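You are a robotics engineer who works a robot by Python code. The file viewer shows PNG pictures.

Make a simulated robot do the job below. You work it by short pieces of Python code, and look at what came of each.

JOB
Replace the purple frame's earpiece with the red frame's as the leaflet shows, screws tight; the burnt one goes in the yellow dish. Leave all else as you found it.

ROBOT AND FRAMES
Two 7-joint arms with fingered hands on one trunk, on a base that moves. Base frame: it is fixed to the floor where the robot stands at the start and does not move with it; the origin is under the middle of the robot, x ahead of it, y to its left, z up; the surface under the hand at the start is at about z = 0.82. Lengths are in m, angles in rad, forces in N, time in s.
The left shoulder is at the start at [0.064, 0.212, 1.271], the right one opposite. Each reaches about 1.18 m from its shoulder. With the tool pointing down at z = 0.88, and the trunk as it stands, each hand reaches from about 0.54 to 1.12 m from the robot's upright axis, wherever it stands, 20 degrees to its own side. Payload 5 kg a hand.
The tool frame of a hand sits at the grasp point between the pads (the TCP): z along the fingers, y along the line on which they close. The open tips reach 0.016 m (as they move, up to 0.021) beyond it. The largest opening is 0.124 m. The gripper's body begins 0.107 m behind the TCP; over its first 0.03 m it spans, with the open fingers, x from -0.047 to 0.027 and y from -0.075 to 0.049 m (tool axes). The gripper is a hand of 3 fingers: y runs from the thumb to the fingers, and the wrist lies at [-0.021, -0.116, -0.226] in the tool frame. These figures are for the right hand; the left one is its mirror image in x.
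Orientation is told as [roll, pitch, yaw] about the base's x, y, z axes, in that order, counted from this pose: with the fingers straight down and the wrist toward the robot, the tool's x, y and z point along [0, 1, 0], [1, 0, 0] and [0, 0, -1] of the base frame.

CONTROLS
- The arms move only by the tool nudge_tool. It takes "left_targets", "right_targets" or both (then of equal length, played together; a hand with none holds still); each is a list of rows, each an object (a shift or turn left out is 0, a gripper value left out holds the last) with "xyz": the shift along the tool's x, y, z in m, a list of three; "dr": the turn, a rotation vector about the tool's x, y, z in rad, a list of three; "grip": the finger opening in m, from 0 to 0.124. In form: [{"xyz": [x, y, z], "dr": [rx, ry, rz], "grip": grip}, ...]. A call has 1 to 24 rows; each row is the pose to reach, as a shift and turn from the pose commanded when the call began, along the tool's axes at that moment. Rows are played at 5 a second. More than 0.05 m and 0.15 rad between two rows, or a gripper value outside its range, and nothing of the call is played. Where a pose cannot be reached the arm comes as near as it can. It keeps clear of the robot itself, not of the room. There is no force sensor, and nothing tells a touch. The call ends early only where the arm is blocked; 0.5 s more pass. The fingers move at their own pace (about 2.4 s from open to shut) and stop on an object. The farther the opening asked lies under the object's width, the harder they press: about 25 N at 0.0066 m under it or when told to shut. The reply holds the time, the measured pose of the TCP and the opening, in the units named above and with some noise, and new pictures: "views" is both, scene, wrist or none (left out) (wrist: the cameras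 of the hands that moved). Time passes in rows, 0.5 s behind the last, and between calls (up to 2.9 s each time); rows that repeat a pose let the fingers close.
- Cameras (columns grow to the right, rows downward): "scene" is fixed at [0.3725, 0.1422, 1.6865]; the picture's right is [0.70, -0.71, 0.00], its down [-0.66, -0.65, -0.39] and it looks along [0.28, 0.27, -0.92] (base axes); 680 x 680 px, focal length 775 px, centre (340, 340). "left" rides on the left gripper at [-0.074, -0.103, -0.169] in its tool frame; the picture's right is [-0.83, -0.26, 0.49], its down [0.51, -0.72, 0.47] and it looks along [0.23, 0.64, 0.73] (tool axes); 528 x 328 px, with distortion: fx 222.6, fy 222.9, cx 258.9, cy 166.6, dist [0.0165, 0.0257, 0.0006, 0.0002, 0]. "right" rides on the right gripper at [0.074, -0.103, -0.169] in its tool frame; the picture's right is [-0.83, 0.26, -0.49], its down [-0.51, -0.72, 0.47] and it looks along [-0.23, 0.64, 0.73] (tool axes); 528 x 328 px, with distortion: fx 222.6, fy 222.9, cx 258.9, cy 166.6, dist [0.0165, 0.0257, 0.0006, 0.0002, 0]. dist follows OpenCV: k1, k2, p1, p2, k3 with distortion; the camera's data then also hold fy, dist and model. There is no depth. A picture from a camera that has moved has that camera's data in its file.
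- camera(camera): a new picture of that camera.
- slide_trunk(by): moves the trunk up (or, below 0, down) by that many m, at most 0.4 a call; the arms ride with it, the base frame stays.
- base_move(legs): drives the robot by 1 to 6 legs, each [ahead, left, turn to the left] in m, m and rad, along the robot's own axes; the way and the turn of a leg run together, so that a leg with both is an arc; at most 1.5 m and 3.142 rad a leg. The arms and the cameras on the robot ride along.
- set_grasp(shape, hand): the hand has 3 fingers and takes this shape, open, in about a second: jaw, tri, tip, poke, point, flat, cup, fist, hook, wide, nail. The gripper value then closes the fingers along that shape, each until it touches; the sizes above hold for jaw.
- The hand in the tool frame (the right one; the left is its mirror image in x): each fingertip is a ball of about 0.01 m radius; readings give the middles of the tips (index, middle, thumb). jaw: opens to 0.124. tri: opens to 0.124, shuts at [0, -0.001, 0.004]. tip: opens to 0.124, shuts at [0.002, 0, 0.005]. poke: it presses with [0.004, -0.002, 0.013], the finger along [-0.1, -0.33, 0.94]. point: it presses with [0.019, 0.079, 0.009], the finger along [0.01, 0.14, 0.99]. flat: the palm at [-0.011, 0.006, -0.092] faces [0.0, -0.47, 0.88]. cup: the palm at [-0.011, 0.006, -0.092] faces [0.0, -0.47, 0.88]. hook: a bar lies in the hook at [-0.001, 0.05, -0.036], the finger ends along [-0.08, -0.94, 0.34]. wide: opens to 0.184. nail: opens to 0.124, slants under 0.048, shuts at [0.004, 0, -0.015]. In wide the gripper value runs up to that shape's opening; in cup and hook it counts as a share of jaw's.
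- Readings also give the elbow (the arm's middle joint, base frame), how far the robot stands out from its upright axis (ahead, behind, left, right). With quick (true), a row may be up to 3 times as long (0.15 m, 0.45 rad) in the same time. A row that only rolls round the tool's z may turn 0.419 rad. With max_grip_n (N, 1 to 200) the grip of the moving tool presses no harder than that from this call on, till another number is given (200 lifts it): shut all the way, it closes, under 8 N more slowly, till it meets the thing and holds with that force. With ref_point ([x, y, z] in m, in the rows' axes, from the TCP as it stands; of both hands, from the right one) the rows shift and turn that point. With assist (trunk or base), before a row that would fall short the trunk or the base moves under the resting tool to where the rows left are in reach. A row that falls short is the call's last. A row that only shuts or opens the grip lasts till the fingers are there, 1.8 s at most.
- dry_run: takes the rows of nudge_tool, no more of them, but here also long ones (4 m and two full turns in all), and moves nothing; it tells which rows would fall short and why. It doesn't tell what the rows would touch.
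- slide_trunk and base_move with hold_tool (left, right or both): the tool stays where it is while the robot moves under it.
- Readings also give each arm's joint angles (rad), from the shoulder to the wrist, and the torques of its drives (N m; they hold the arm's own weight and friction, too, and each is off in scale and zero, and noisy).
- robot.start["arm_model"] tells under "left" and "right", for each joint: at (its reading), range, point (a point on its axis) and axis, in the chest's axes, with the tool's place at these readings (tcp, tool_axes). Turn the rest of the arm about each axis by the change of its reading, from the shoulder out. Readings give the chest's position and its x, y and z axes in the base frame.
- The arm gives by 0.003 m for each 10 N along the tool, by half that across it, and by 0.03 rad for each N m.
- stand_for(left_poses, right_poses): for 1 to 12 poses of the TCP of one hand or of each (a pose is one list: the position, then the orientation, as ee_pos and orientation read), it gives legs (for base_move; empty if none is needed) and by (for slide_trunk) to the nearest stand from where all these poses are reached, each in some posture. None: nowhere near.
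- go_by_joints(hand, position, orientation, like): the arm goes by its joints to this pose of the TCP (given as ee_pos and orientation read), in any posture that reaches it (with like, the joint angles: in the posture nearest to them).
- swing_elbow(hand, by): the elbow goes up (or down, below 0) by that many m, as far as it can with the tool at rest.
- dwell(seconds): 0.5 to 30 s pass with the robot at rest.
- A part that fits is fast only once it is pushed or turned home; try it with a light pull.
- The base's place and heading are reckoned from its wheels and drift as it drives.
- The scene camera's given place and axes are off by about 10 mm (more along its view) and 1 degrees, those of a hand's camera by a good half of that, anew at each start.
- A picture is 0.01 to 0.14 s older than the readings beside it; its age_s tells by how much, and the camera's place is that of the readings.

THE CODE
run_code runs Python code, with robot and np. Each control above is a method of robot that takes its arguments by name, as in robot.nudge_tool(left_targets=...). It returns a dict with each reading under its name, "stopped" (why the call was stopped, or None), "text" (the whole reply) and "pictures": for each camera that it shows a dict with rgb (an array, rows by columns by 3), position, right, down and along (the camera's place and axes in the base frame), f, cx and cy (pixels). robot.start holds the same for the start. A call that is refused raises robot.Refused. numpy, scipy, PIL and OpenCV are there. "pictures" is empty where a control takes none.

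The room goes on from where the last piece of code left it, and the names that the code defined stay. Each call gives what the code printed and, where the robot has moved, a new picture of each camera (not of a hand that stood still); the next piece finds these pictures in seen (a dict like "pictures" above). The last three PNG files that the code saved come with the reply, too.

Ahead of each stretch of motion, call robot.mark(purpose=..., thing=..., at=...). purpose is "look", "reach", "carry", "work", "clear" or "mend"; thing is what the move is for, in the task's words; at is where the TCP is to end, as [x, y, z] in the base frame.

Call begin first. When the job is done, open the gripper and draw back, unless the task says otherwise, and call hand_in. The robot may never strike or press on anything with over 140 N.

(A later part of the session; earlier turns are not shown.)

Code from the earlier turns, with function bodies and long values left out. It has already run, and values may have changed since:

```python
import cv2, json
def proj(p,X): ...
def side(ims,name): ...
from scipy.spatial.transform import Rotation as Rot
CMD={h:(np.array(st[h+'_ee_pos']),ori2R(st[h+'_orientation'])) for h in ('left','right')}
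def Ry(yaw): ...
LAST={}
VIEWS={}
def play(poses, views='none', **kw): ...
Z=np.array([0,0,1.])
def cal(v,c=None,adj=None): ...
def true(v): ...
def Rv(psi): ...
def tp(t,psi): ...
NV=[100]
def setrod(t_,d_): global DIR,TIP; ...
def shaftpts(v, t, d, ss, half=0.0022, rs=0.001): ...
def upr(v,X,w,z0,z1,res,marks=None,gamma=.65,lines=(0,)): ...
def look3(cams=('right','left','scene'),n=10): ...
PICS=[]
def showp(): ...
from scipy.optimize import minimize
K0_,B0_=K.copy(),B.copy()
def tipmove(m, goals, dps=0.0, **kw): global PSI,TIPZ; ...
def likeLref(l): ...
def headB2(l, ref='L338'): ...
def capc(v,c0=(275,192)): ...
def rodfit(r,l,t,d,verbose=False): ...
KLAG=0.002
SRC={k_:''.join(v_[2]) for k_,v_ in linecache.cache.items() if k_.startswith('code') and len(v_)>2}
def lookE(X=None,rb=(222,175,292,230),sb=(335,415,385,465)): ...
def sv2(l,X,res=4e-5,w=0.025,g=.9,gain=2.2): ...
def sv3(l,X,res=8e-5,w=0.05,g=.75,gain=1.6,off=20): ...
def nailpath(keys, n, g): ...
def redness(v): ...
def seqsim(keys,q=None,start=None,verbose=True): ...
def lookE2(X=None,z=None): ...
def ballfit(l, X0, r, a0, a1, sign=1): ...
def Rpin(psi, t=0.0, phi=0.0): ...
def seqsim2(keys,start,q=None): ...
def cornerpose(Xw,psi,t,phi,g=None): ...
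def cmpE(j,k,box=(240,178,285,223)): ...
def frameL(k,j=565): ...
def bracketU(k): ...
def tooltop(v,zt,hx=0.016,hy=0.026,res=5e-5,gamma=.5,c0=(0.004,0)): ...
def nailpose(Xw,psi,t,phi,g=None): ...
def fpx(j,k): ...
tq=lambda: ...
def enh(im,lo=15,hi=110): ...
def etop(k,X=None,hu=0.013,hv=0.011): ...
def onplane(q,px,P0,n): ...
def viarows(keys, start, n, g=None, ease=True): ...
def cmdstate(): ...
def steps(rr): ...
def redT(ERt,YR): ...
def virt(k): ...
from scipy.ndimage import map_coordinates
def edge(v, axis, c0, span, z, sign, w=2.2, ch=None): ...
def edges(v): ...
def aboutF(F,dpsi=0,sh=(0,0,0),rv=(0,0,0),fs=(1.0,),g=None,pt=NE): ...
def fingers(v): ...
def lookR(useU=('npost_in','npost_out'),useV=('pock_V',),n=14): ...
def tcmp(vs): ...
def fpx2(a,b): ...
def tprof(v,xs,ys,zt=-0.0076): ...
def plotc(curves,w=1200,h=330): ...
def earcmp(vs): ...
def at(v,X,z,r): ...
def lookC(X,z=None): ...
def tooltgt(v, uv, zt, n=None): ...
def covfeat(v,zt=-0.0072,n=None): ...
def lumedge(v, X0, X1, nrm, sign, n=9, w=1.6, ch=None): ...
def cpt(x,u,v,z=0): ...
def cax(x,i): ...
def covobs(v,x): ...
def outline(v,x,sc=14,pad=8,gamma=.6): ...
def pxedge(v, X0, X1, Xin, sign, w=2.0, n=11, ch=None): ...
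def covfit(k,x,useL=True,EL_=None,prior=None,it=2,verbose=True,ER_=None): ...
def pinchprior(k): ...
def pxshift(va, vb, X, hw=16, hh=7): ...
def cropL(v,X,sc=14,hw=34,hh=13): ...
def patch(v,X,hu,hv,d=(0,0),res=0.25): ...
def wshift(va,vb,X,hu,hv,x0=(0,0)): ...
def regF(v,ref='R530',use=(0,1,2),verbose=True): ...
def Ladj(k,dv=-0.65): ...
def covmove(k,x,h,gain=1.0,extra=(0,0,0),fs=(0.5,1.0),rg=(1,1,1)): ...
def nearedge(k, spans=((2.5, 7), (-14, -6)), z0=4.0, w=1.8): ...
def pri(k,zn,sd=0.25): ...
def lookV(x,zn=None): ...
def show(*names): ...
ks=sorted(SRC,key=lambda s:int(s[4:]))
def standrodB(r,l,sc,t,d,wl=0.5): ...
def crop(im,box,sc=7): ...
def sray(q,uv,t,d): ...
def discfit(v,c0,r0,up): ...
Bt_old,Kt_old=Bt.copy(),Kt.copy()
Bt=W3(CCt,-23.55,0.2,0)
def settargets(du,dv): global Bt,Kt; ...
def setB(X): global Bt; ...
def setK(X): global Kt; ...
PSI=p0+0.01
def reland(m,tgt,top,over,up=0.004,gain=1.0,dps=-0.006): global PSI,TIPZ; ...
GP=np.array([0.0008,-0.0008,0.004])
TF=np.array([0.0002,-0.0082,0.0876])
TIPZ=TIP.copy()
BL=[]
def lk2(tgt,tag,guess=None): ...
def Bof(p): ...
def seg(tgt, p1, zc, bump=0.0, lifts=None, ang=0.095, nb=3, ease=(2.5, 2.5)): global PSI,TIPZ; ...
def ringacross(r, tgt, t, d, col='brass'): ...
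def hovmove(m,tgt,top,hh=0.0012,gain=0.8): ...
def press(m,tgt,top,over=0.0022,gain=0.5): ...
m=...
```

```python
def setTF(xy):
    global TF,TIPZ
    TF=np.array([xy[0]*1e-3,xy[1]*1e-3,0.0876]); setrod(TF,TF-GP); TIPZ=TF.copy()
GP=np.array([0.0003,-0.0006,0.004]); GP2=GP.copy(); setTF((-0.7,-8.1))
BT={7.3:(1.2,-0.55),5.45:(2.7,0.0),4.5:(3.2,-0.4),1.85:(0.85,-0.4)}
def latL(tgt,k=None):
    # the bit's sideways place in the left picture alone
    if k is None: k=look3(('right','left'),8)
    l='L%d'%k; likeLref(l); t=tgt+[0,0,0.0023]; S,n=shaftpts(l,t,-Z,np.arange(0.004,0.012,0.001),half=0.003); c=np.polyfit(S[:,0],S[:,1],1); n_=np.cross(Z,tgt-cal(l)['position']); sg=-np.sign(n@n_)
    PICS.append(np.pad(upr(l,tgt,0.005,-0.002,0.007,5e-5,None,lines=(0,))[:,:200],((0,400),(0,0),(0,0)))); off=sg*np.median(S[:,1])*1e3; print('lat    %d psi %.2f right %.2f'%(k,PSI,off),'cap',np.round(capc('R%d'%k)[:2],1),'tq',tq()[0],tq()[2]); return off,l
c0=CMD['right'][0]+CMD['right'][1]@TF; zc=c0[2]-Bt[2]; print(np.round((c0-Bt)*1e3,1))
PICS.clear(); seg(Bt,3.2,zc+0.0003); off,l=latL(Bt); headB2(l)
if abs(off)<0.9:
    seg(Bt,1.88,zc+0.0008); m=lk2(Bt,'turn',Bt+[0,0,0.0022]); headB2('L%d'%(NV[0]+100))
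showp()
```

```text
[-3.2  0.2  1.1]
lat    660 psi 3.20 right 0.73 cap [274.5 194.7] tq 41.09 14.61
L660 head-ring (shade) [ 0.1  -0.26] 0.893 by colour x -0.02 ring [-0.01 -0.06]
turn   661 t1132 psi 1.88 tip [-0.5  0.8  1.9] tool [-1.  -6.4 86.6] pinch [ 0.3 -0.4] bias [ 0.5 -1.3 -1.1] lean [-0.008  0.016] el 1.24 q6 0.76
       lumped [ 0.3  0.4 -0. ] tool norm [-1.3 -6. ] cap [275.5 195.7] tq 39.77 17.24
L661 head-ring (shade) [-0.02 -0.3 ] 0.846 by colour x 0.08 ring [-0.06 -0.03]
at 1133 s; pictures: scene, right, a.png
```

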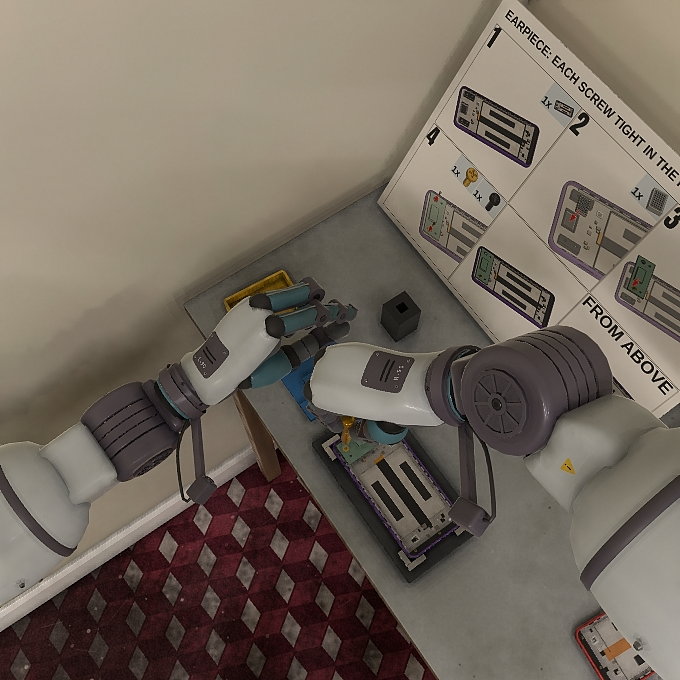

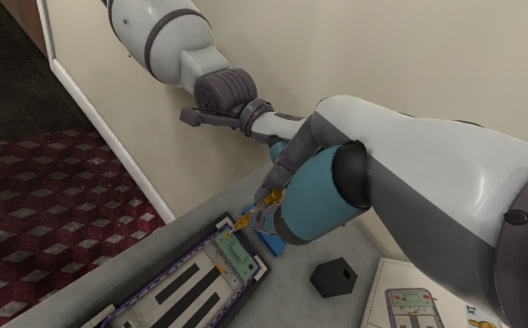

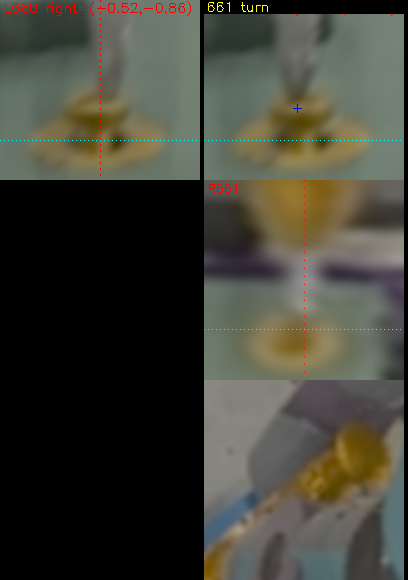

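```python
def windback(tgt,top,p1=7.35,hh=0.0022):
    global PSI
    c0=CMD['right'][0]+CMD['right'][1]@TF; p0=PSI; pe=p1+0.06; g=np.r_[tgt[:2]-Bof(p1),tgt[2]+top+hh+0.0026]; up=g+[0,0,0.003]
    N=int(np.ceil(abs(pe-p0)/0.33))+3; i=np.arange(1,N+1); w=np.minimum(1,np.minimum(i/4,(N+1-i)/4)); f=np.cumsum(w)/w.sum(); s0=np.r_[c0[:2],max(c0[2]+0.0045,tgt[2]+top+0.004)]; pts=[(s0,p0)]
    for k_,x in zip(i,f): pts.append((s0+(up-s0)*min(1,k_/2),p0+(pe-p0)*x))
    pts+=[(up+(g-up)*0.55,pe-0.03),(g,p1)]; rows=[(c-Rv(p)@TF,Rv(p),None) for c,p in pts]; assert len(rows)<=24
    r=play({'right':rows},quick=True); PSI=p1; return lk2(tgt,'back',tgt+[0,0,top+hh])
setTF((-0.9,-7.4)); PICS.clear(); robot.mark(purpose='work',thing='brass screw',at=[float(x) for x in tp(Bt+[0,0,0.002],7.35)[0]])
m=windback(Bt,0.002); headB2('L%d'%(NV[0]+100)); print(ringacross('R%d'%(NV[0]+100),Bt,m[0],m[1])); showp()
```

```text
back   662 t1137 psi 7.35 tip [ 0.  -0.4  3.5] tool [-1.7 -8.  89.1] pinch [ 0.2 -0.1] bias [ 0.8 -0.2 -1.8] lean [-0.005 -0.009] el 1.27 q6 0.73
       lumped [ 1.2 -1.  -3.3] tool norm [-1.2 -8.5] cap [274.9 195.7] tq 42.0 20.11
L662 head-ring (shade) [-0.02 -0.1 ] 0.942 by colour x -0.02 ring [0.   0.01]
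(np.float64(-0.25), np.float64(0.62), array([ 0.52, -0.85]))
at 1137 s; pictures: scene, right, a.png
```

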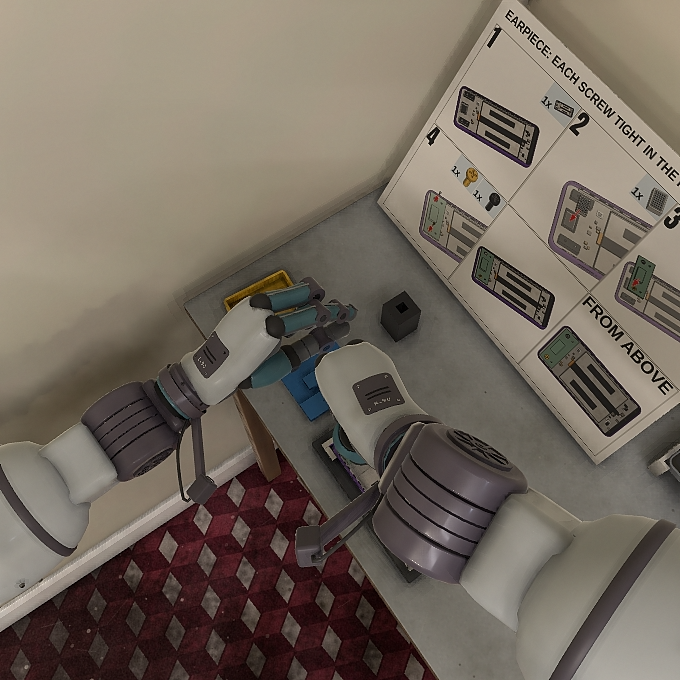

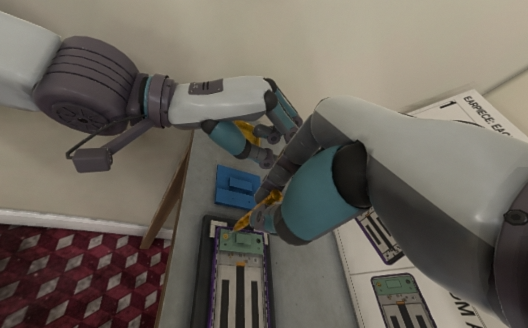

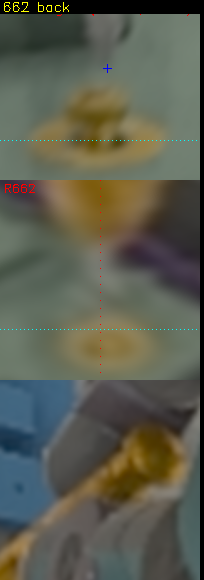

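```python
setTF((-1.1,-8.1)); BT={7.35:(1.3,-0.3),5.45:(2.7,0.0),4.5:(3.2,-0.4),3.2:(1.9,-0.7),1.85:(0.7,-0.4)}
ZT={7.35:0.2,5.45:-0.4,4.5:-0.7,3.2:-0.4,1.85:0.1}
def Zof(p): ks_=sorted(ZT); return np.interp(p,ks_,[ZT[k_] for k_ in ks_])*1e-3
def seg(tgt,p1,top,extra=0.0,ang=0.095,nb=4,ease=(2.5,2.5),lifts=None):
    global PSI,TIPZ
    p0=PSI; c0=CMD['right'][0]+CMD['right'][1]@TF; nl_=0 if lifts is None else len(lifts); N=min(24,int(np.ceil(abs(p1-p0)/ang+1.5))); i=np.arange(1,N+1); w=np.minimum(1,np.minimum(i/ease[0],(N+1-i)/ease[1])); f=np.cumsum(w)/w.sum(); L=np.r_[np.zeros(N-nl_),lifts if nl_ else []]
    om=(p1-p0)*(w+np.r_[w[1:],0])/2/w.sum()/0.2; om[-1]=0; rows=[]; G=lambda p:np.r_[tgt[:2]-Bof(p),tgt[2]+top+Zof(p)-extra]; e0=c0-G(p0); dR=CMD['right'][1]@Rv(p0).T; rv0=Rot.from_matrix(dR).as_rotvec()
    for j,x,l_,o_ in zip(i,f,L,om):
        p=p0+(p1-p0)*x; Rr=Rot.from_rotvec(rv0*max(0,1-j/nb)).as_matrix()@Rv(p); c=G(p)+e0*max(0,1-j/nb)+[0,0,l_]-KLAG*o_*Ry(p)[:,0]; rows.append((c-Rr@TF,Rr,None))
    r=play({'right':rows}); PSI=p1; TIPZ=TF.copy(); return r
def seated(m,tgt,top,lim=0.001): return np.linalg.norm((m[0]-tgt)[:2])<lim and m[0][2]-tgt[2]>top-0.0011 and not LAST['stopped']
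def stroke(tgt,top,head,extra=0.0,end=1.88):
    seg(tgt,5.45,top,extra); m=lk2(tgt,'turn',tgt+[0,0,top]); head('L%d'%(NV[0]+100))
    if not seated(m,tgt,top,0.0013): return m,False
    seg(tgt,3.62,top-0.0001,extra); off,l=latL(tgt); head(l)
    if abs(off)>1.1: return m,False
    seg(tgt,end,top-0.0002,extra); m=lk2(tgt,'turn',tgt+[0,0,top-0.0002]); head('L%d'%(NV[0]+100)); return m,seated(m,tgt,top-0.0002,0.0014)
PICS.clear(); m=press(m,Bt,0.0021,over=0.0026,gain=0.3); headB2('L%d'%(NV[0]+100))
if seated(m,Bt,0.0021,0.0009): m,ok=stroke(Bt,0.002,headB2); print(ok)
showp()
```

```text
press  663 t1138 psi 7.35 tip [0.1 0.  1.9] tool [-2.2 -8.1 88.3] pinch [ 0.4 -0.4] bias [ 0.4  0.6 -0.1] lean [ 0.005 -0.012] el 1.27 q6 0.73
       lumped [ 1.4  0.1 -0.8] tool norm [-2.  -8.4] cap [274.9 195.2] tq 39.36 18.34
L663 head-ring (shade) [ 0.08 -0.3 ] 0.877 by colour x 0.05 ring [ 0.01 -0.02]
turn   664 t1143 psi 5.45 tip [-0.4  0.5  1.8] tool [-1.5 -7.8 88.7] pinch [0.1 0.7] bias [2.2 1.  1.3] lean [-0.013  0.009] el 1.23 q6 2.02
       lumped [2.3 0.5 0.2] tool norm [-1.1 -8.2] cap [275.1 195. ] tq 36.16 15.48
L664 head-ring (shade) [-0.01 -0.34] 0.878 by colour x 0.03 ring [ 0.01 -0.06]
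lat    665 psi 3.62 right 0.15 cap [275.2 195.4] tq 41.0 13.13
L665 head-ring (shade) [-0.01 -0.41] 0.864 by colour x 0.06 ring [ 0.01 -0.08]
turn   666 t1152 psi 1.88 tip [-0.7  0.5  1.7] tool [-2.7 -6.9 90.7] pinch [0.3 0.3] bias [-1.  -1.8  2.8] lean [0.007 0.011] el 1.24 q6 0.77
       lumped [-0.   0.1 -0.2] tool norm [-1.7 -8. ] cap [274.7 195.2] tq 40.77 16.22
L666 head-ring (shade) [-0.02 -0.56] 0.809 by colour x 0.05 ring [ 0.12 -0.04]
True
at 1152 s; pictures: scene, right, a.png
```

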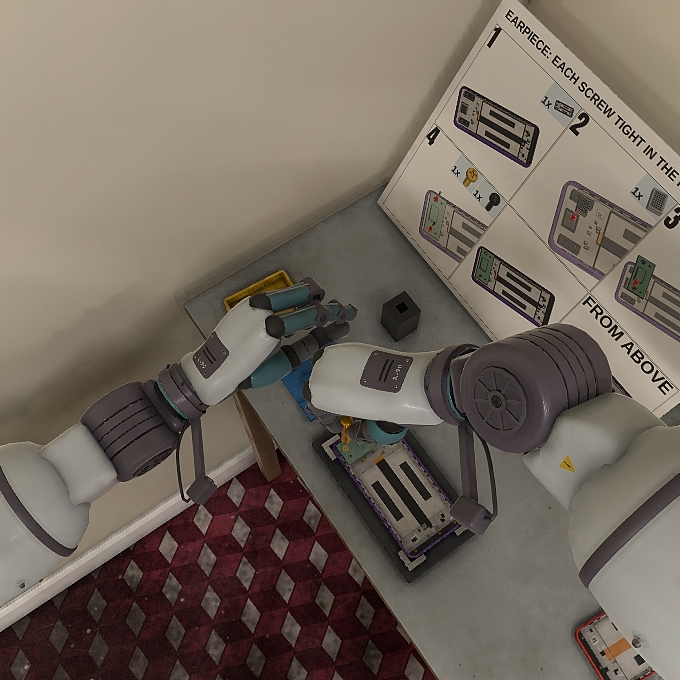

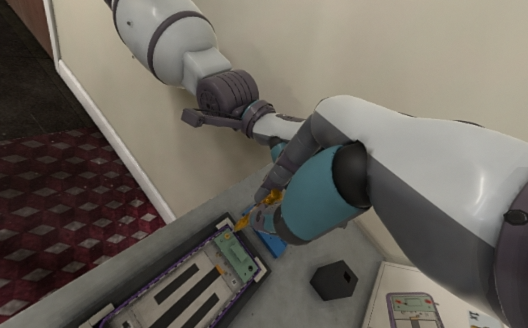

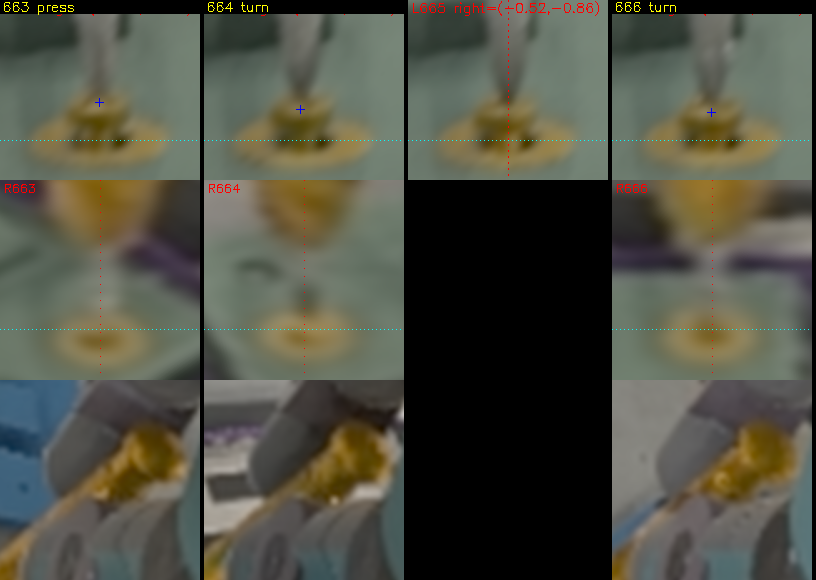

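```python
def cycle(tgt,top,head,extra=0.0,go_on=True):
    m=windback(tgt,top); head('L%d'%(NV[0]+100)); tn=BL[-1][4]
    if abs(tn[0]-TF[0])>0.0012 or abs(tn[1]-TF[1])>0.0015: print('GRIP SHIFTED'); return m,False
    for it in range(3):
        if np.linalg.norm((m[0]-tgt)[:2])<0.0007: break
        m=hovmove(m,tgt,top,0.0008,gain=0.6)
    else: print('NO AIM'); return m,False
    m=press(m,tgt,top,over=0.0026,gain=0.3); head('L%d'%(NV[0]+100))
    if not seated(m,tgt,top-0.0001,0.0009): print('POOR SEAT'); return m,False
    if not go_on: return m,True
    return stroke(tgt,top-0.0001,head,extra)
setTF((-1.4,-8.2)); PICS.clear(); m,ok=cycle(Bt,0.0019,headB2); print(ok)
if ok: PICS[:]=PICS[-3:]; m,ok=cycle(Bt,0.00165,headB2); print(ok)
showp(); print(LAST['right_fingertips'])
```

```text
back   667 t1157 psi 7.35 tip [-0.  -0.3  3.9] tool [-2.3 -7.9 89.3] pinch [ 0.7 -0.4] bias [ 0.3 -0.6 -1.1] lean [0.009 0.002] el 1.27 q6 0.72
       lumped [ 1.3 -0.6 -2.8] tool norm [-1.8 -8.5] cap [274.2 195.5] tq 40.87 20.62
L667 head-ring (shade) [ 0.09 -0.4 ] 0.912 by colour x 0.07 ring [ 0.   -0.01]
press  668 t1158 psi 7.35 tip [-0.4 -0.3  1.6] tool [-2.3 -8.3 88.6] pinch [ 0.8 -0.5] bias [ 0.2 -0.3  0.5] lean [ 0.008 -0.002] el 1.27 q6 0.71
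       lumped [ 0.9 -0.7 -0.5] tool norm [-2.  -8.6] cap [274.3 195.2] tq 37.72 18.08
L668 head-ring (shade) [ 0.11 -0.56] 0.853 by colour x 0.10 ring [ 0.05 -0.03]
turn   669 t1163 psi 5.45 tip [-1.1  1.   1.7] tool [-2.1 -8.9 89.2] pinch [0.2 0.2] bias [2.5 1.  1.9] lean [-0.016  0.011] el 1.23 q6 2.01
       lumped [1.6 1.  0.3] tool norm [-1.7 -9.5] cap [275.  194.8] tq 35.35 15.22
L669 head-ring (shade) [ 0.01 -0.68] 0.788 by colour x 0.09 ring [ 0.1  -0.04]
False
[[0.0021, 0.0103, 0.0049], [-0.013, -0.0025, -0.0708], [0.0002, -0.0118, 0.0033]]
at 1163 s; pictures: scene, right, a.png
```

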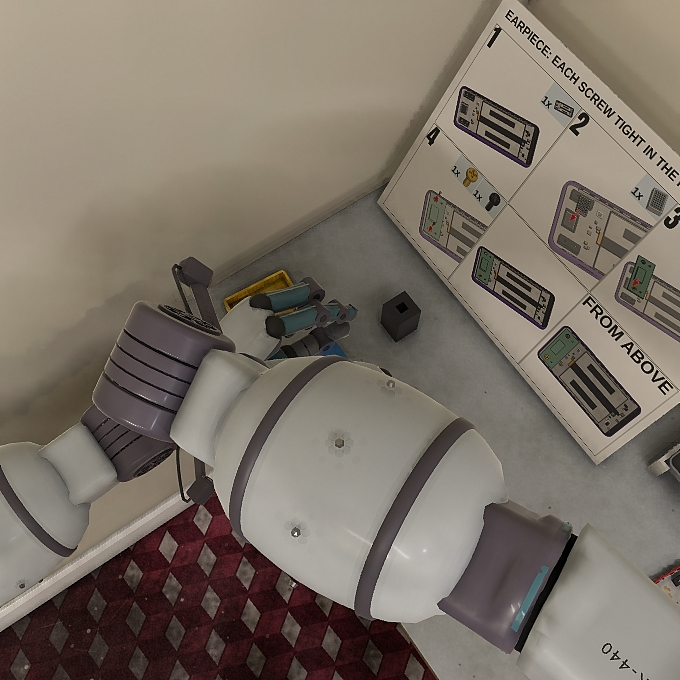

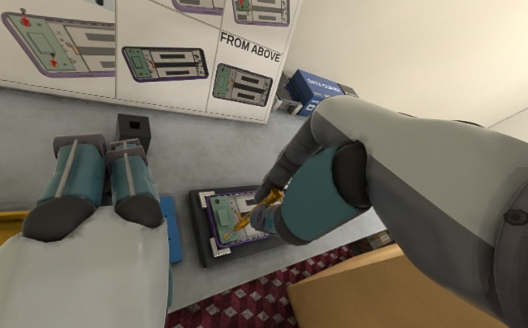

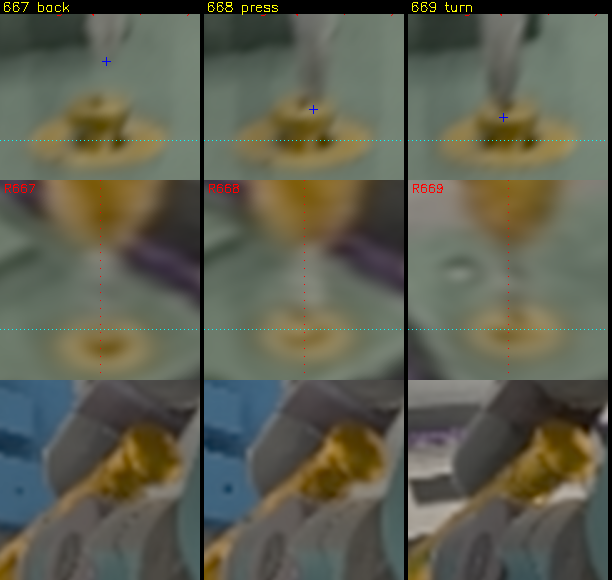

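```python
def seated(m,tgt,top,lim=0.001):
    e=(m[0]-tgt)[:2]; f=(tgt-cal('L%d'%(NV[0]+100))['position'])[:2]; f/=np.linalg.norm(f); al,la=e@f,e@[f[1],-f[0]]
    return abs(la)<min(lim,0.0009) and abs(al)<lim*1.4 and m[0][2]-tgt[2]>top-0.0011 and not LAST['stopped']
def rest_of_stroke(tgt,top,head,extra=0.0,end=1.88):
    seg(tgt,3.62,top-0.0001,extra); off,l=latL(tgt); head(l)
    if abs(off)>1.1: return None,False
    seg(tgt,end,top-0.0002,extra); m=lk2(tgt,'turn',tgt+[0,0,top-0.0002]); head('L%d'%(NV[0]+100)); return m,seated(m,tgt,top-0.0002,0.0014)
setTF((-1.7,-8.4)); PICS.clear(); m,ok=rest_of_stroke(Bt,0.0018,headB2); print(ok)
if ok: m,ok=cycle(Bt,0.00165,headB2); print(ok)
showp(); print(LAST['right_fingertips'])
```

```text
lat    670 psi 3.62 right 0.05 cap [274.7 195.3] tq 41.38 14.07
L670 head-ring (shade) [-0.   -0.76] 0.784 by colour x 0.12 ring [ 0.05 -0.07]
turn   671 t1171 psi 1.88 tip [-0.2 -0.3  1.3] tool [-1.9 -7.1 88.4] pinch [0.7 0. ] bias [ 0.7 -2.   0.3] lean [0.002 0.007] el 1.24 q6 0.76
       lumped [ 0.5 -0.7 -0.4] tool norm [-1.7 -7.4] cap [274.4 195.2] tq 40.06 15.77
L671 head-ring (shade) [ 0.08 -0.93] 0.825 by colour x 0.12 ring [ 0.01 -0.05]
True
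back   672 t1176 psi 7.35 tip [ 0.8 -0.5  3.5] tool [-2.6 -8.9 88.6] pinch [ 0.8 -0.4] bias [ 1.5 -0.1 -1.8] lean [ 0.007 -0.007] el 1.27 q6 0.71
       lumped [ 2.1 -0.8 -2.9] tool norm [-2.3 -9.2] cap [273.7 195.4] tq 41.92 19.63
L672 head-ring (shade) [ 0.14 -0.82] 0.842 by colour x 0.16 ring [-0.03 -0.  ]
hover  673 t1177 psi 7.35 tip [-0.6 -0.1  1.9] tool [-2.9 -8.3 90. ] pinch [ 0.6 -0.1] bias [ 0.  -0.3 -1. ] lean [ 0.009 -0.005] el 1.27 q6 0.71
       lumped [ 1.2 -0.7 -3.4] tool norm [-2.2 -9.2] cap [273.7 195.4] tq 40.9 19.64
press  674 t1178 psi 7.35 tip [-0.3 -0.2  1.2] tool [-3.5 -8.1 88.8] pinch [ 0.8 -0.3] bias [-0.3 -0.3 -0. ] lean [ 0.019 -0.005] el 1.27 q6 0.71
       lumped [ 1.4 -0.8 -1.2] tool norm [-3.1 -8.6] cap [273.9 195. ] tq 39.18 17.64
L674 head-ring (shade) [ 0.19 -1.04] 0.787 by colour x 0.16 ring [-0.01 -0.03]
turn   675 t1183 psi 5.45 tip [-0.7  0.7  1. ] tool [-1.6 -8.7 88. ] pinch [ 0.6 -0.6] bias [2.1 0.5 0.4] lean [-0.004  0.008] el 1.23 q6 2.02
       lumped [ 2.   0.7 -0.1] tool norm [-1.5 -8.9] cap [274.9 195.4] tq 33.8 16.34
L675 head-ring (shade) [0.94 1.84] 0.558 by colour x 0.11 ring [-0.12 -0.11]
lat    676 psi 3.62 right 0.75 cap [275.  195.9] tq 40.25 13.22
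L676 head-ring (shade) [0.2  0.28] 0.098 by colour x 0.26 ring [-0.   -0.12]
turn   677 t1192 psi 1.88 tip [-0.8  1.   1. ] tool [-2.8 -6.4 88.4] pinch [ 0.2 -0.4] bias [-0.4 -1.7  0.2] lean [0.    0.025] el 1.24 q6 0.76
       lumped [-0.   0.6 -0.5] tool norm [-2.5 -6.7] cap [274.9 195.7] tq 41.07 17.57
L677 head-ring (shade) [ 0.64 -0.13] 0.506 by colour x 0.04 ring [ 0.01 -0.07]
True
[[0.0021, 0.0103, 0.0049], [-0.013, -0.0025, -0.0708], [-0.0005, -0.0136, 0.0029]]
at 1192 s; pictures: scene, right, a.png
```

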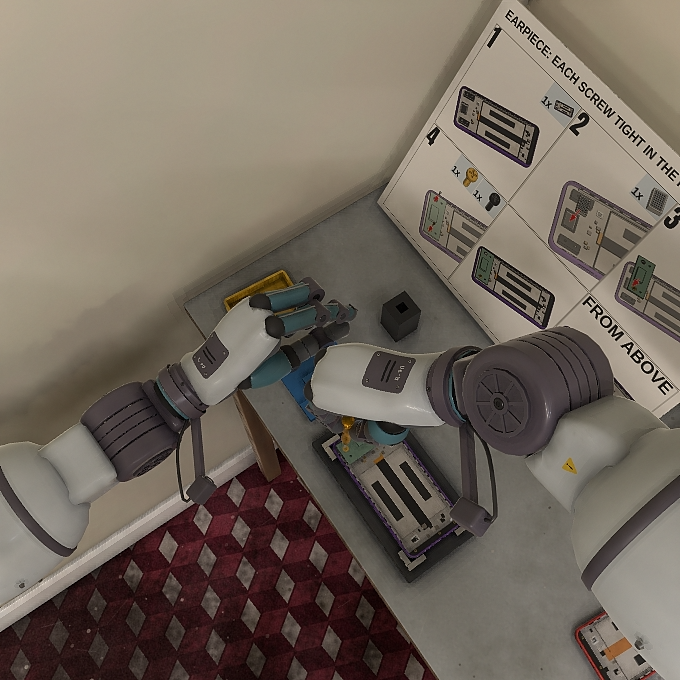

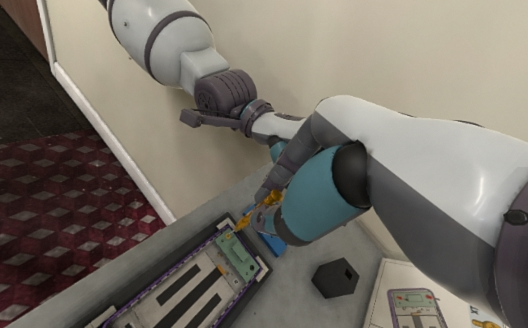

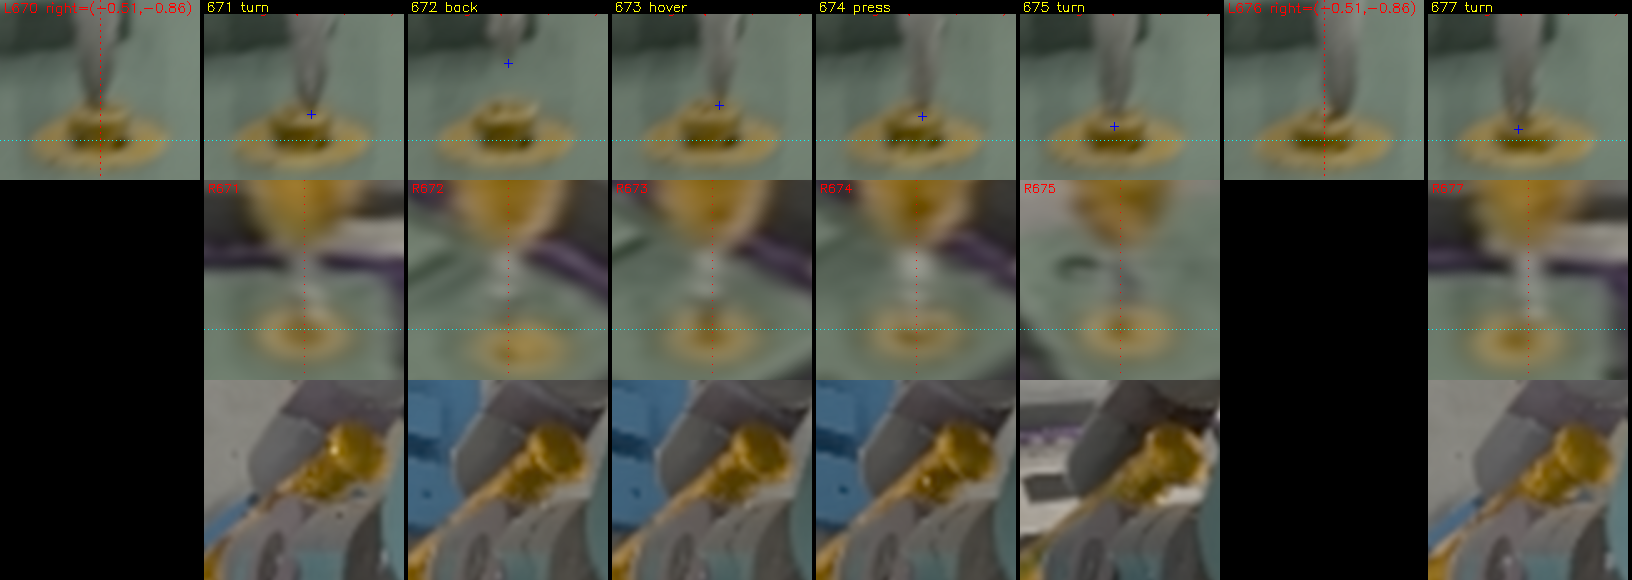

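```python
cands=[]
for v in VIEWS:
    if v[0]=='L' and VIEWS[v] is not None and v[1:].isdigit() and int(v[1:])<345:
        try:
            q=cal(v); dB=np.linalg.norm(q['position']-B0_); uv=proj(q,B0_)
            if dB<0.16 and 0<uv[0]<528 and 0<uv[1]<328: cands.append((int(v[1:]),round(dB,3),np.round(q['position'],3).tolist()))
        except Exception as e: pass
print(len(cands),cands[:6],cands[-3:]); print(np.round(cal('L677')['position'],3)); print([c[0] for c in cands])
```

```text
81 [(237, np.float64(0.142), [0.418, 0.361, 0.891]), (248, np.float64(0.142), [0.419, 0.361, 0.891]), (249, np.float64(0.142), [0.419, 0.361, 0.89]), (250, np.float64(0.142), [0.419, 0.361, 0.891]), (251, np.float64(0.142), [0.419, 0.361, 0.891]), (252, np.float64(0.142), [0.419, 0.361, 0.891])] [(341, np.float64(0.141), [0.421, 0.361, 0.89]), (342, np.float64(0.141), [0.421, 0.361, 0.89]), (343, np.float64(0.141), [0.421, 0.361, 0.89])]
[0.419 0.362 0.891]
[237, 248, 249, 250, 251, 252, 253, 254, 255, 256, 257, 258, 259, 260, 261, 262, 263, 264, 265, 266, 267, 268, 269, 270, 271, 272, 273, 274, 275, 276, 277, 278, 279, 288, 289, 290, 291, 292, 293, 294, 295, 296, 297, 298, 299, 300, 301, 302, 303, 312, 313, 314, 315, 316, 317, 318, 319, 320, 321, 322, 323, 324, 325, 326, 327, 328, 329, 330, 331, 332, 333, 334, 335, 336, 337, 338, 339, 340, 341, 342, 343]
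at 1192 s; pictures: none, as the robot has not moved
```

```python
ims=[]
for k_ in (237,248,252,258,264,270): ims.append(upr('L%d'%k_,B0_,0.005,-0.002,0.005,3.3e-5,None,lines=(0,)))
for k_ in (667,672,674,675,676,677): ims.append(upr('L%d'%k_,Bt,0.005,-0.002,0.005,3.3e-5,None,lines=(0,)))
side([np.vstack([ims[i],ims[i+6]]) for i in range(6)],'a.png')
# when was the brass screw first touched?
print([(k_,SRC[k_].count('brass')) for k_ in ks if "thing='brass" in SRC[k_]][:12])
```

```text
[('code43', 3), ('code45', 2), ('code47', 1), ('code48', 1), ('code50', 2), ('code53', 1), ('code54', 1), ('code57', 3), ('code76', 2), ('code84', 1), ('code87', 1), ('code88', 1)]
at 1192 s; pictures: a.png
```

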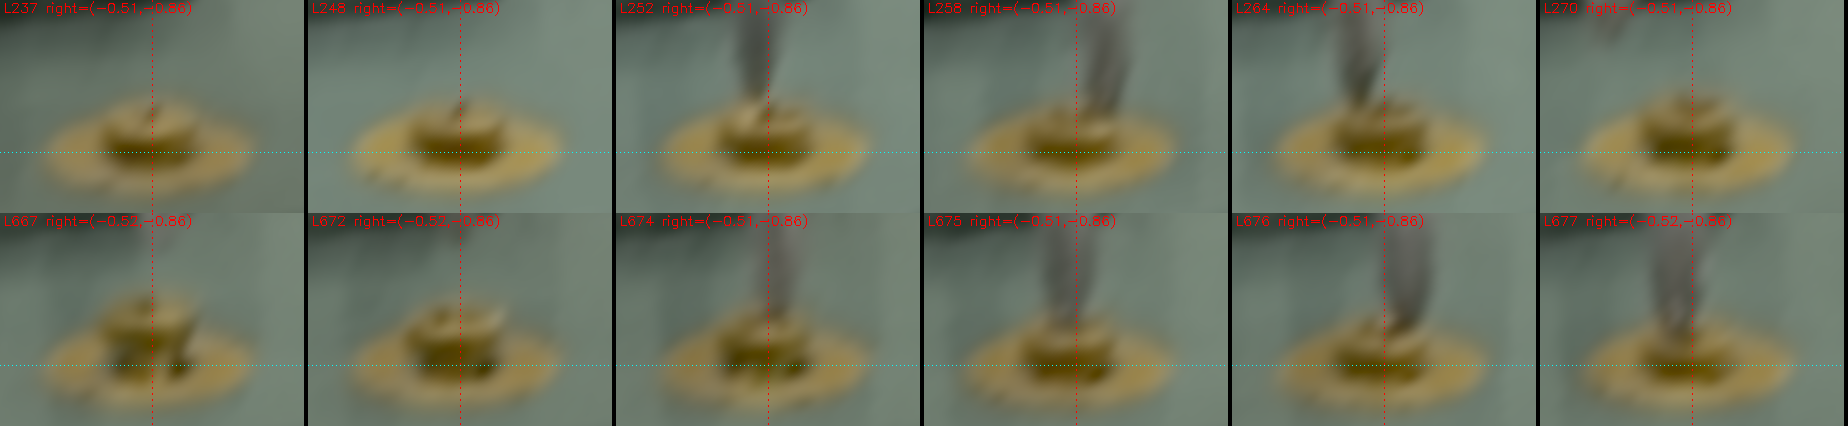

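```python
def headtop(l,X,col='brass'):
    # height of the head's top outline over the ring's near edge, by colour
    q=cal(l); n=np.cross(Z,X-q['position']); n/=-np.linalg.norm(n); xs=np.arange(-0.0045,0.0045,5e-5); zs=np.arange(-0.003,0.004,2e-5); uv=proj(q,X+xs[None,:,None]*n+zs[:,None,None]*Z)
    C=np.stack([map_coordinates(VIEWS[l]['fl'][...,c_],[uv[...,1],uv[...,0]],order=3,mode='nearest') for c_ in range(3)],-1); y=(C[...,0]-C[...,1])/(C.mean(2)+10); y=(y-np.median(y[:10]))
    sel=zs<0.001; x0=(np.clip(y[sel],0,None).sum(0)*xs).sum()/np.clip(y[sel],0,None).sum(); out=[]
    for a,b in ((-0.8,0.8),):
        p=y[:,(xs>x0+a*1e-3)&(xs<x0+b*1e-3)].mean(1); lo=np.median(p[(zs>-0.0011)&(zs<-0.0006)]); zb=zs[np.argmax(p>0.5*lo)]; hi=np.median(p[(zs>0.0005)&(zs<0.001)]); zt=zs[len(zs)-1-np.argmax(p[::-1]>0.5*hi)]; out=(round(x0*1e3,2),round(zb*1e3,2),round(zt*1e3,2),round((zt-zb)*1e3,2))
    return out
setTF((-2.0,-8.6)); PICS.clear(); m=windback(Bt,0.0012); k=NV[0]+100
for v_,X_ in (('L237',B0_),('L248',B0_),('L270',B0_),('L338',B0_),('L657',Bt),('L662',Bt),('L667',Bt),('L672',Bt),('L%d'%k,Bt)): print(v_,headtop(v_,X_))
showp(); side([upr(v_,X_,0.005,-0.002,0.005,2.2e-5,None,lines=(0,)) for v_,X_ in (('L248',B0_),('L672',Bt),('L%d'%k,Bt))],'b.png')
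```

```text
back   678 t1197 psi 7.35 tip [-0.4 -0.6  2.1] tool [-2.2 -9.4 89. ] pinch [ 1.1 -0.7] bias [ 1.1 -0.2 -2.5] lean [ 0.004 -0.006] el 1.26 q6 0.72
       lumped [ 0.9 -0.9 -3.9] tool norm [-1.8 -9.9] cap [273.2 195.6] tq 41.09 19.99
L237 (np.float64(-0.12), np.float64(-1.52), np.float64(1.68), np.float64(3.2))
L248 (np.float64(-0.12), np.float64(-1.42), np.float64(1.58), np.float64(3.0))
L270 (np.float64(-0.14), np.float64(-1.4), np.float64(1.84), np.float64(3.24))
L338 (np.float64(-0.21), np.float64(-1.44), np.float64(2.66), np.float64(4.1))
L657 (np.float64(-0.23), np.float64(-1.4), np.float64(2.66), np.float64(4.06))
L662 (np.float64(-0.17), np.float64(-1.44), np.float64(2.62), np.float64(4.06))
L667 (np.float64(-0.14), np.float64(-1.42), np.float64(2.16), np.float64(3.58))
L672 (np.float64(-0.19), np.float64(-1.44), np.float64(1.9), np.float64(3.34))
L678 (np.float64(-0.21), np.float64(-1.4), np.float64(1.66), np.float64(3.06))
at 1197 s; pictures: scene, right, a.png, b.png
```

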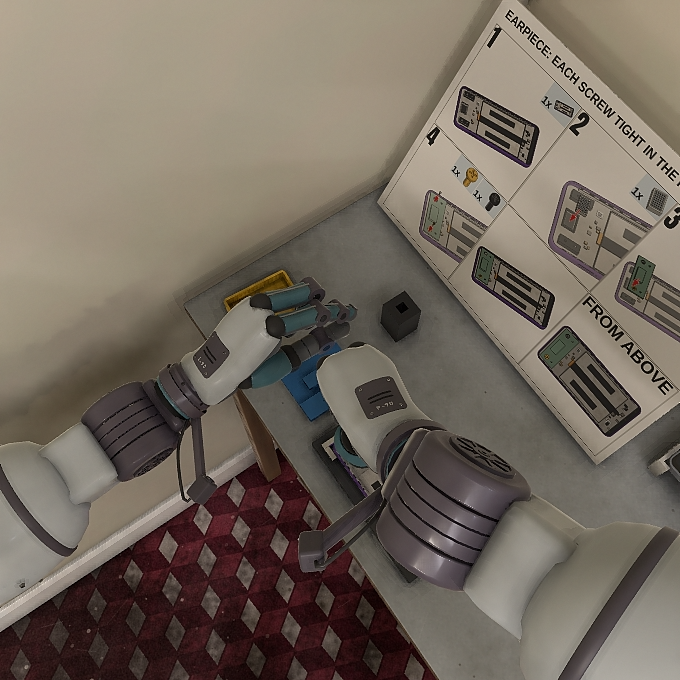

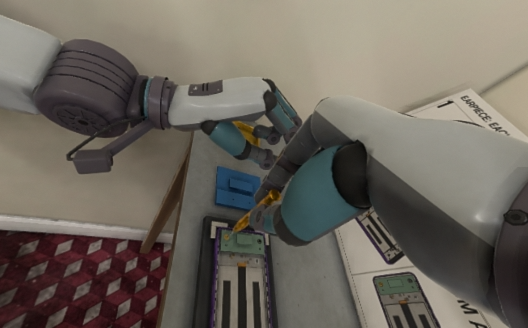

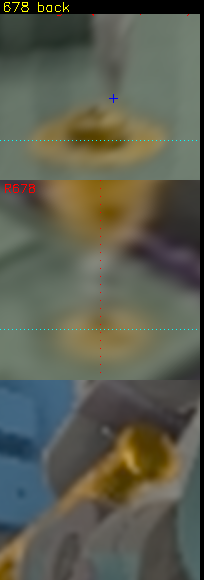

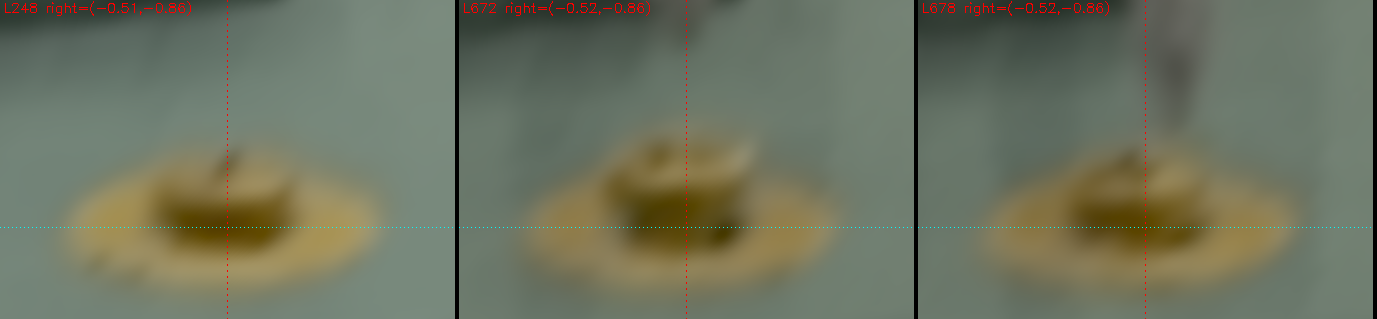

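```python
def headB3(l): print('      ',l,headtop(l,Bt))
setTF((-1.9,-9.2)); PICS.clear(); m=press(m,Bt,0.0012,over=0.003,gain=0.6); headB3('L%d'%(NV[0]+100)); HP=[NV[0]+100]
if seated(m,Bt,0.0011,0.0009):
    seg(Bt,6.4,0.0011); off,l=latL(Bt); headB3(l); HP.append(NV[0]+100); print(LAST['right_fingertips'])
    if abs(off)<1.0:
        seg(Bt,5.45,0.0011); m=lk2(Bt,'turn',Bt+[0,0,0.001]); headB3('L%d'%(NV[0]+100)); HP.append(NV[0]+100); print(LAST['right_fingertips'])
showp(); side([upr('L%d'%k_,Bt,0.005,-0.002,0.009,2.2e-5,None,lines=()) for k_ in HP],'b.png')
```

```text
press  679 t1198 psi 7.35 tip [-0.1 -0.9  1. ] tool [-3.7 -9.2 89.7] pinch [ 0.8 -0. ] bias [-0.3 -0.4  1.1] lean [ 0.016 -0.015] el 1.26 q6 0.72
       lumped [ 1.3 -1.  -1.1] tool norm [ -3. -10.] cap [273.2 195.1] tq 39.06 16.62
       L679 (np.float64(-0.18), np.float64(-1.46), np.float64(1.72), np.float64(3.18))
lat    680 psi 6.40 right 0.78 cap [273.9 194.8] tq 35.84 16.7
       L680 (np.float64(-0.12), np.float64(-1.48), np.float64(1.66), np.float64(3.14))
[[0.0021, 0.0103, 0.0049], [-0.013, -0.0025, -0.0708], [-0.0004, -0.013, 0.0033]]
turn   681 t1203 psi 5.45 tip [-1.2  0.6  0.9] tool [ -2.1 -11.2  86.9] pinch [ 1.1 -1.5] bias [ 3.  -0.8 -0.3] lean [-0.017  0.004] el 1.23 q6 2.01
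       lumped [1.5 0.6 0.2] tool norm [ -2.3 -11. ] cap [274.4 194.9] tq 36.42 15.59
       L681 (np.float64(-0.18), np.float64(-1.48), np.float64(1.7), np.float64(3.18))
[[0.0021, 0.0103, 0.0049], [-0.013, -0.0025, -0.0708], [-0.0004, -0.013, 0.0033]]
at 1203 s; pictures: scene, right, a.png, b.png
```

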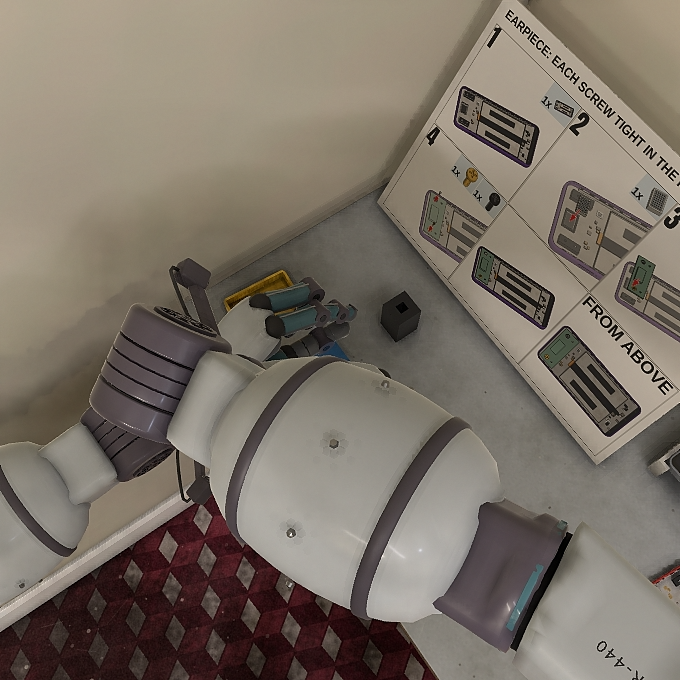

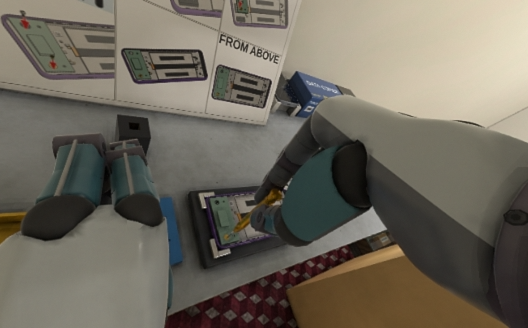

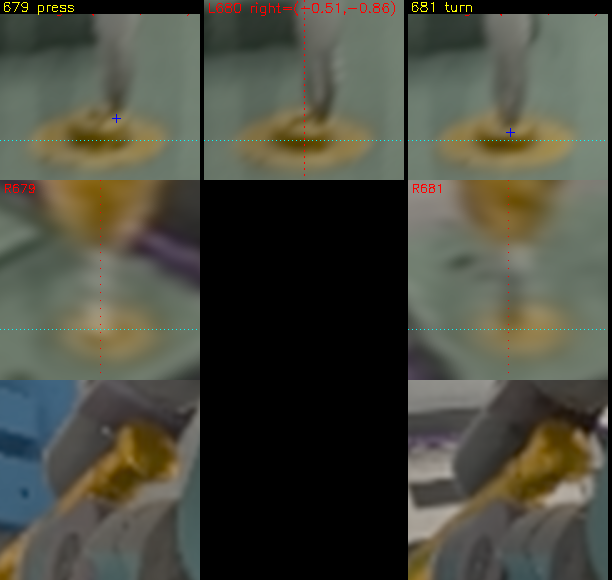

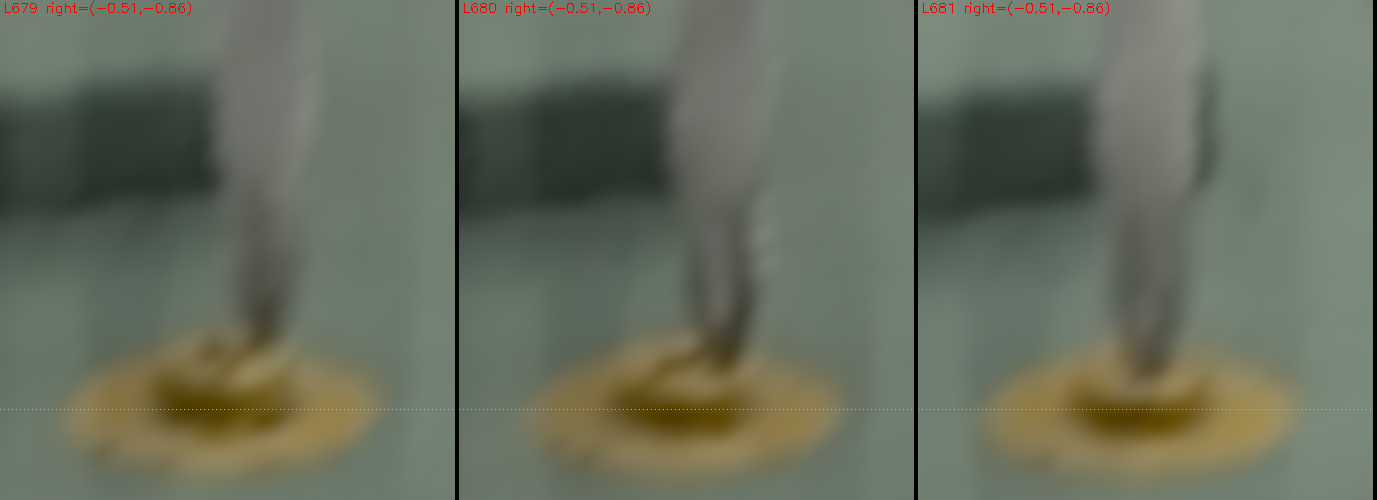

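```python
def bitpic(k_,X=None,w=0.0028,z0=-0.0015,z1=0.0085,res=1.9e-5):
    X=Bt if X is None else X; im=upr('L%d'%k_,X,w,z0,z1,res,None,lines=(),gamma=1.0).astype(np.float32); g=im.mean(2); lo,hi=np.percentile(g,1),np.percentile(g,99.5); im=np.clip((im-lo)/(hi-lo),0,1)**0.9*255; im=np.ascontiguousarray(im.astype(np.uint8)); im[:16]=0
    cv2.putText(im,'%d psi %.2f'%(k_,VIEWS['L%d'%k_]['log']['right_orientation'][2]%(2*np.pi)),(2,12),0,.45,(255,255,0),1); return im
side([bitpic(k_) for k_ in (663,668,674,679,680)],'a.png'); side([bitpic(k_) for k_ in (655,664,669,675,681)],'b.png'); side([bitpic(k_) for k_ in (665,670,676,666,671,677)],'c.png')
```

```text
at 1203 s; pictures: a.png, b.png, c.png
```

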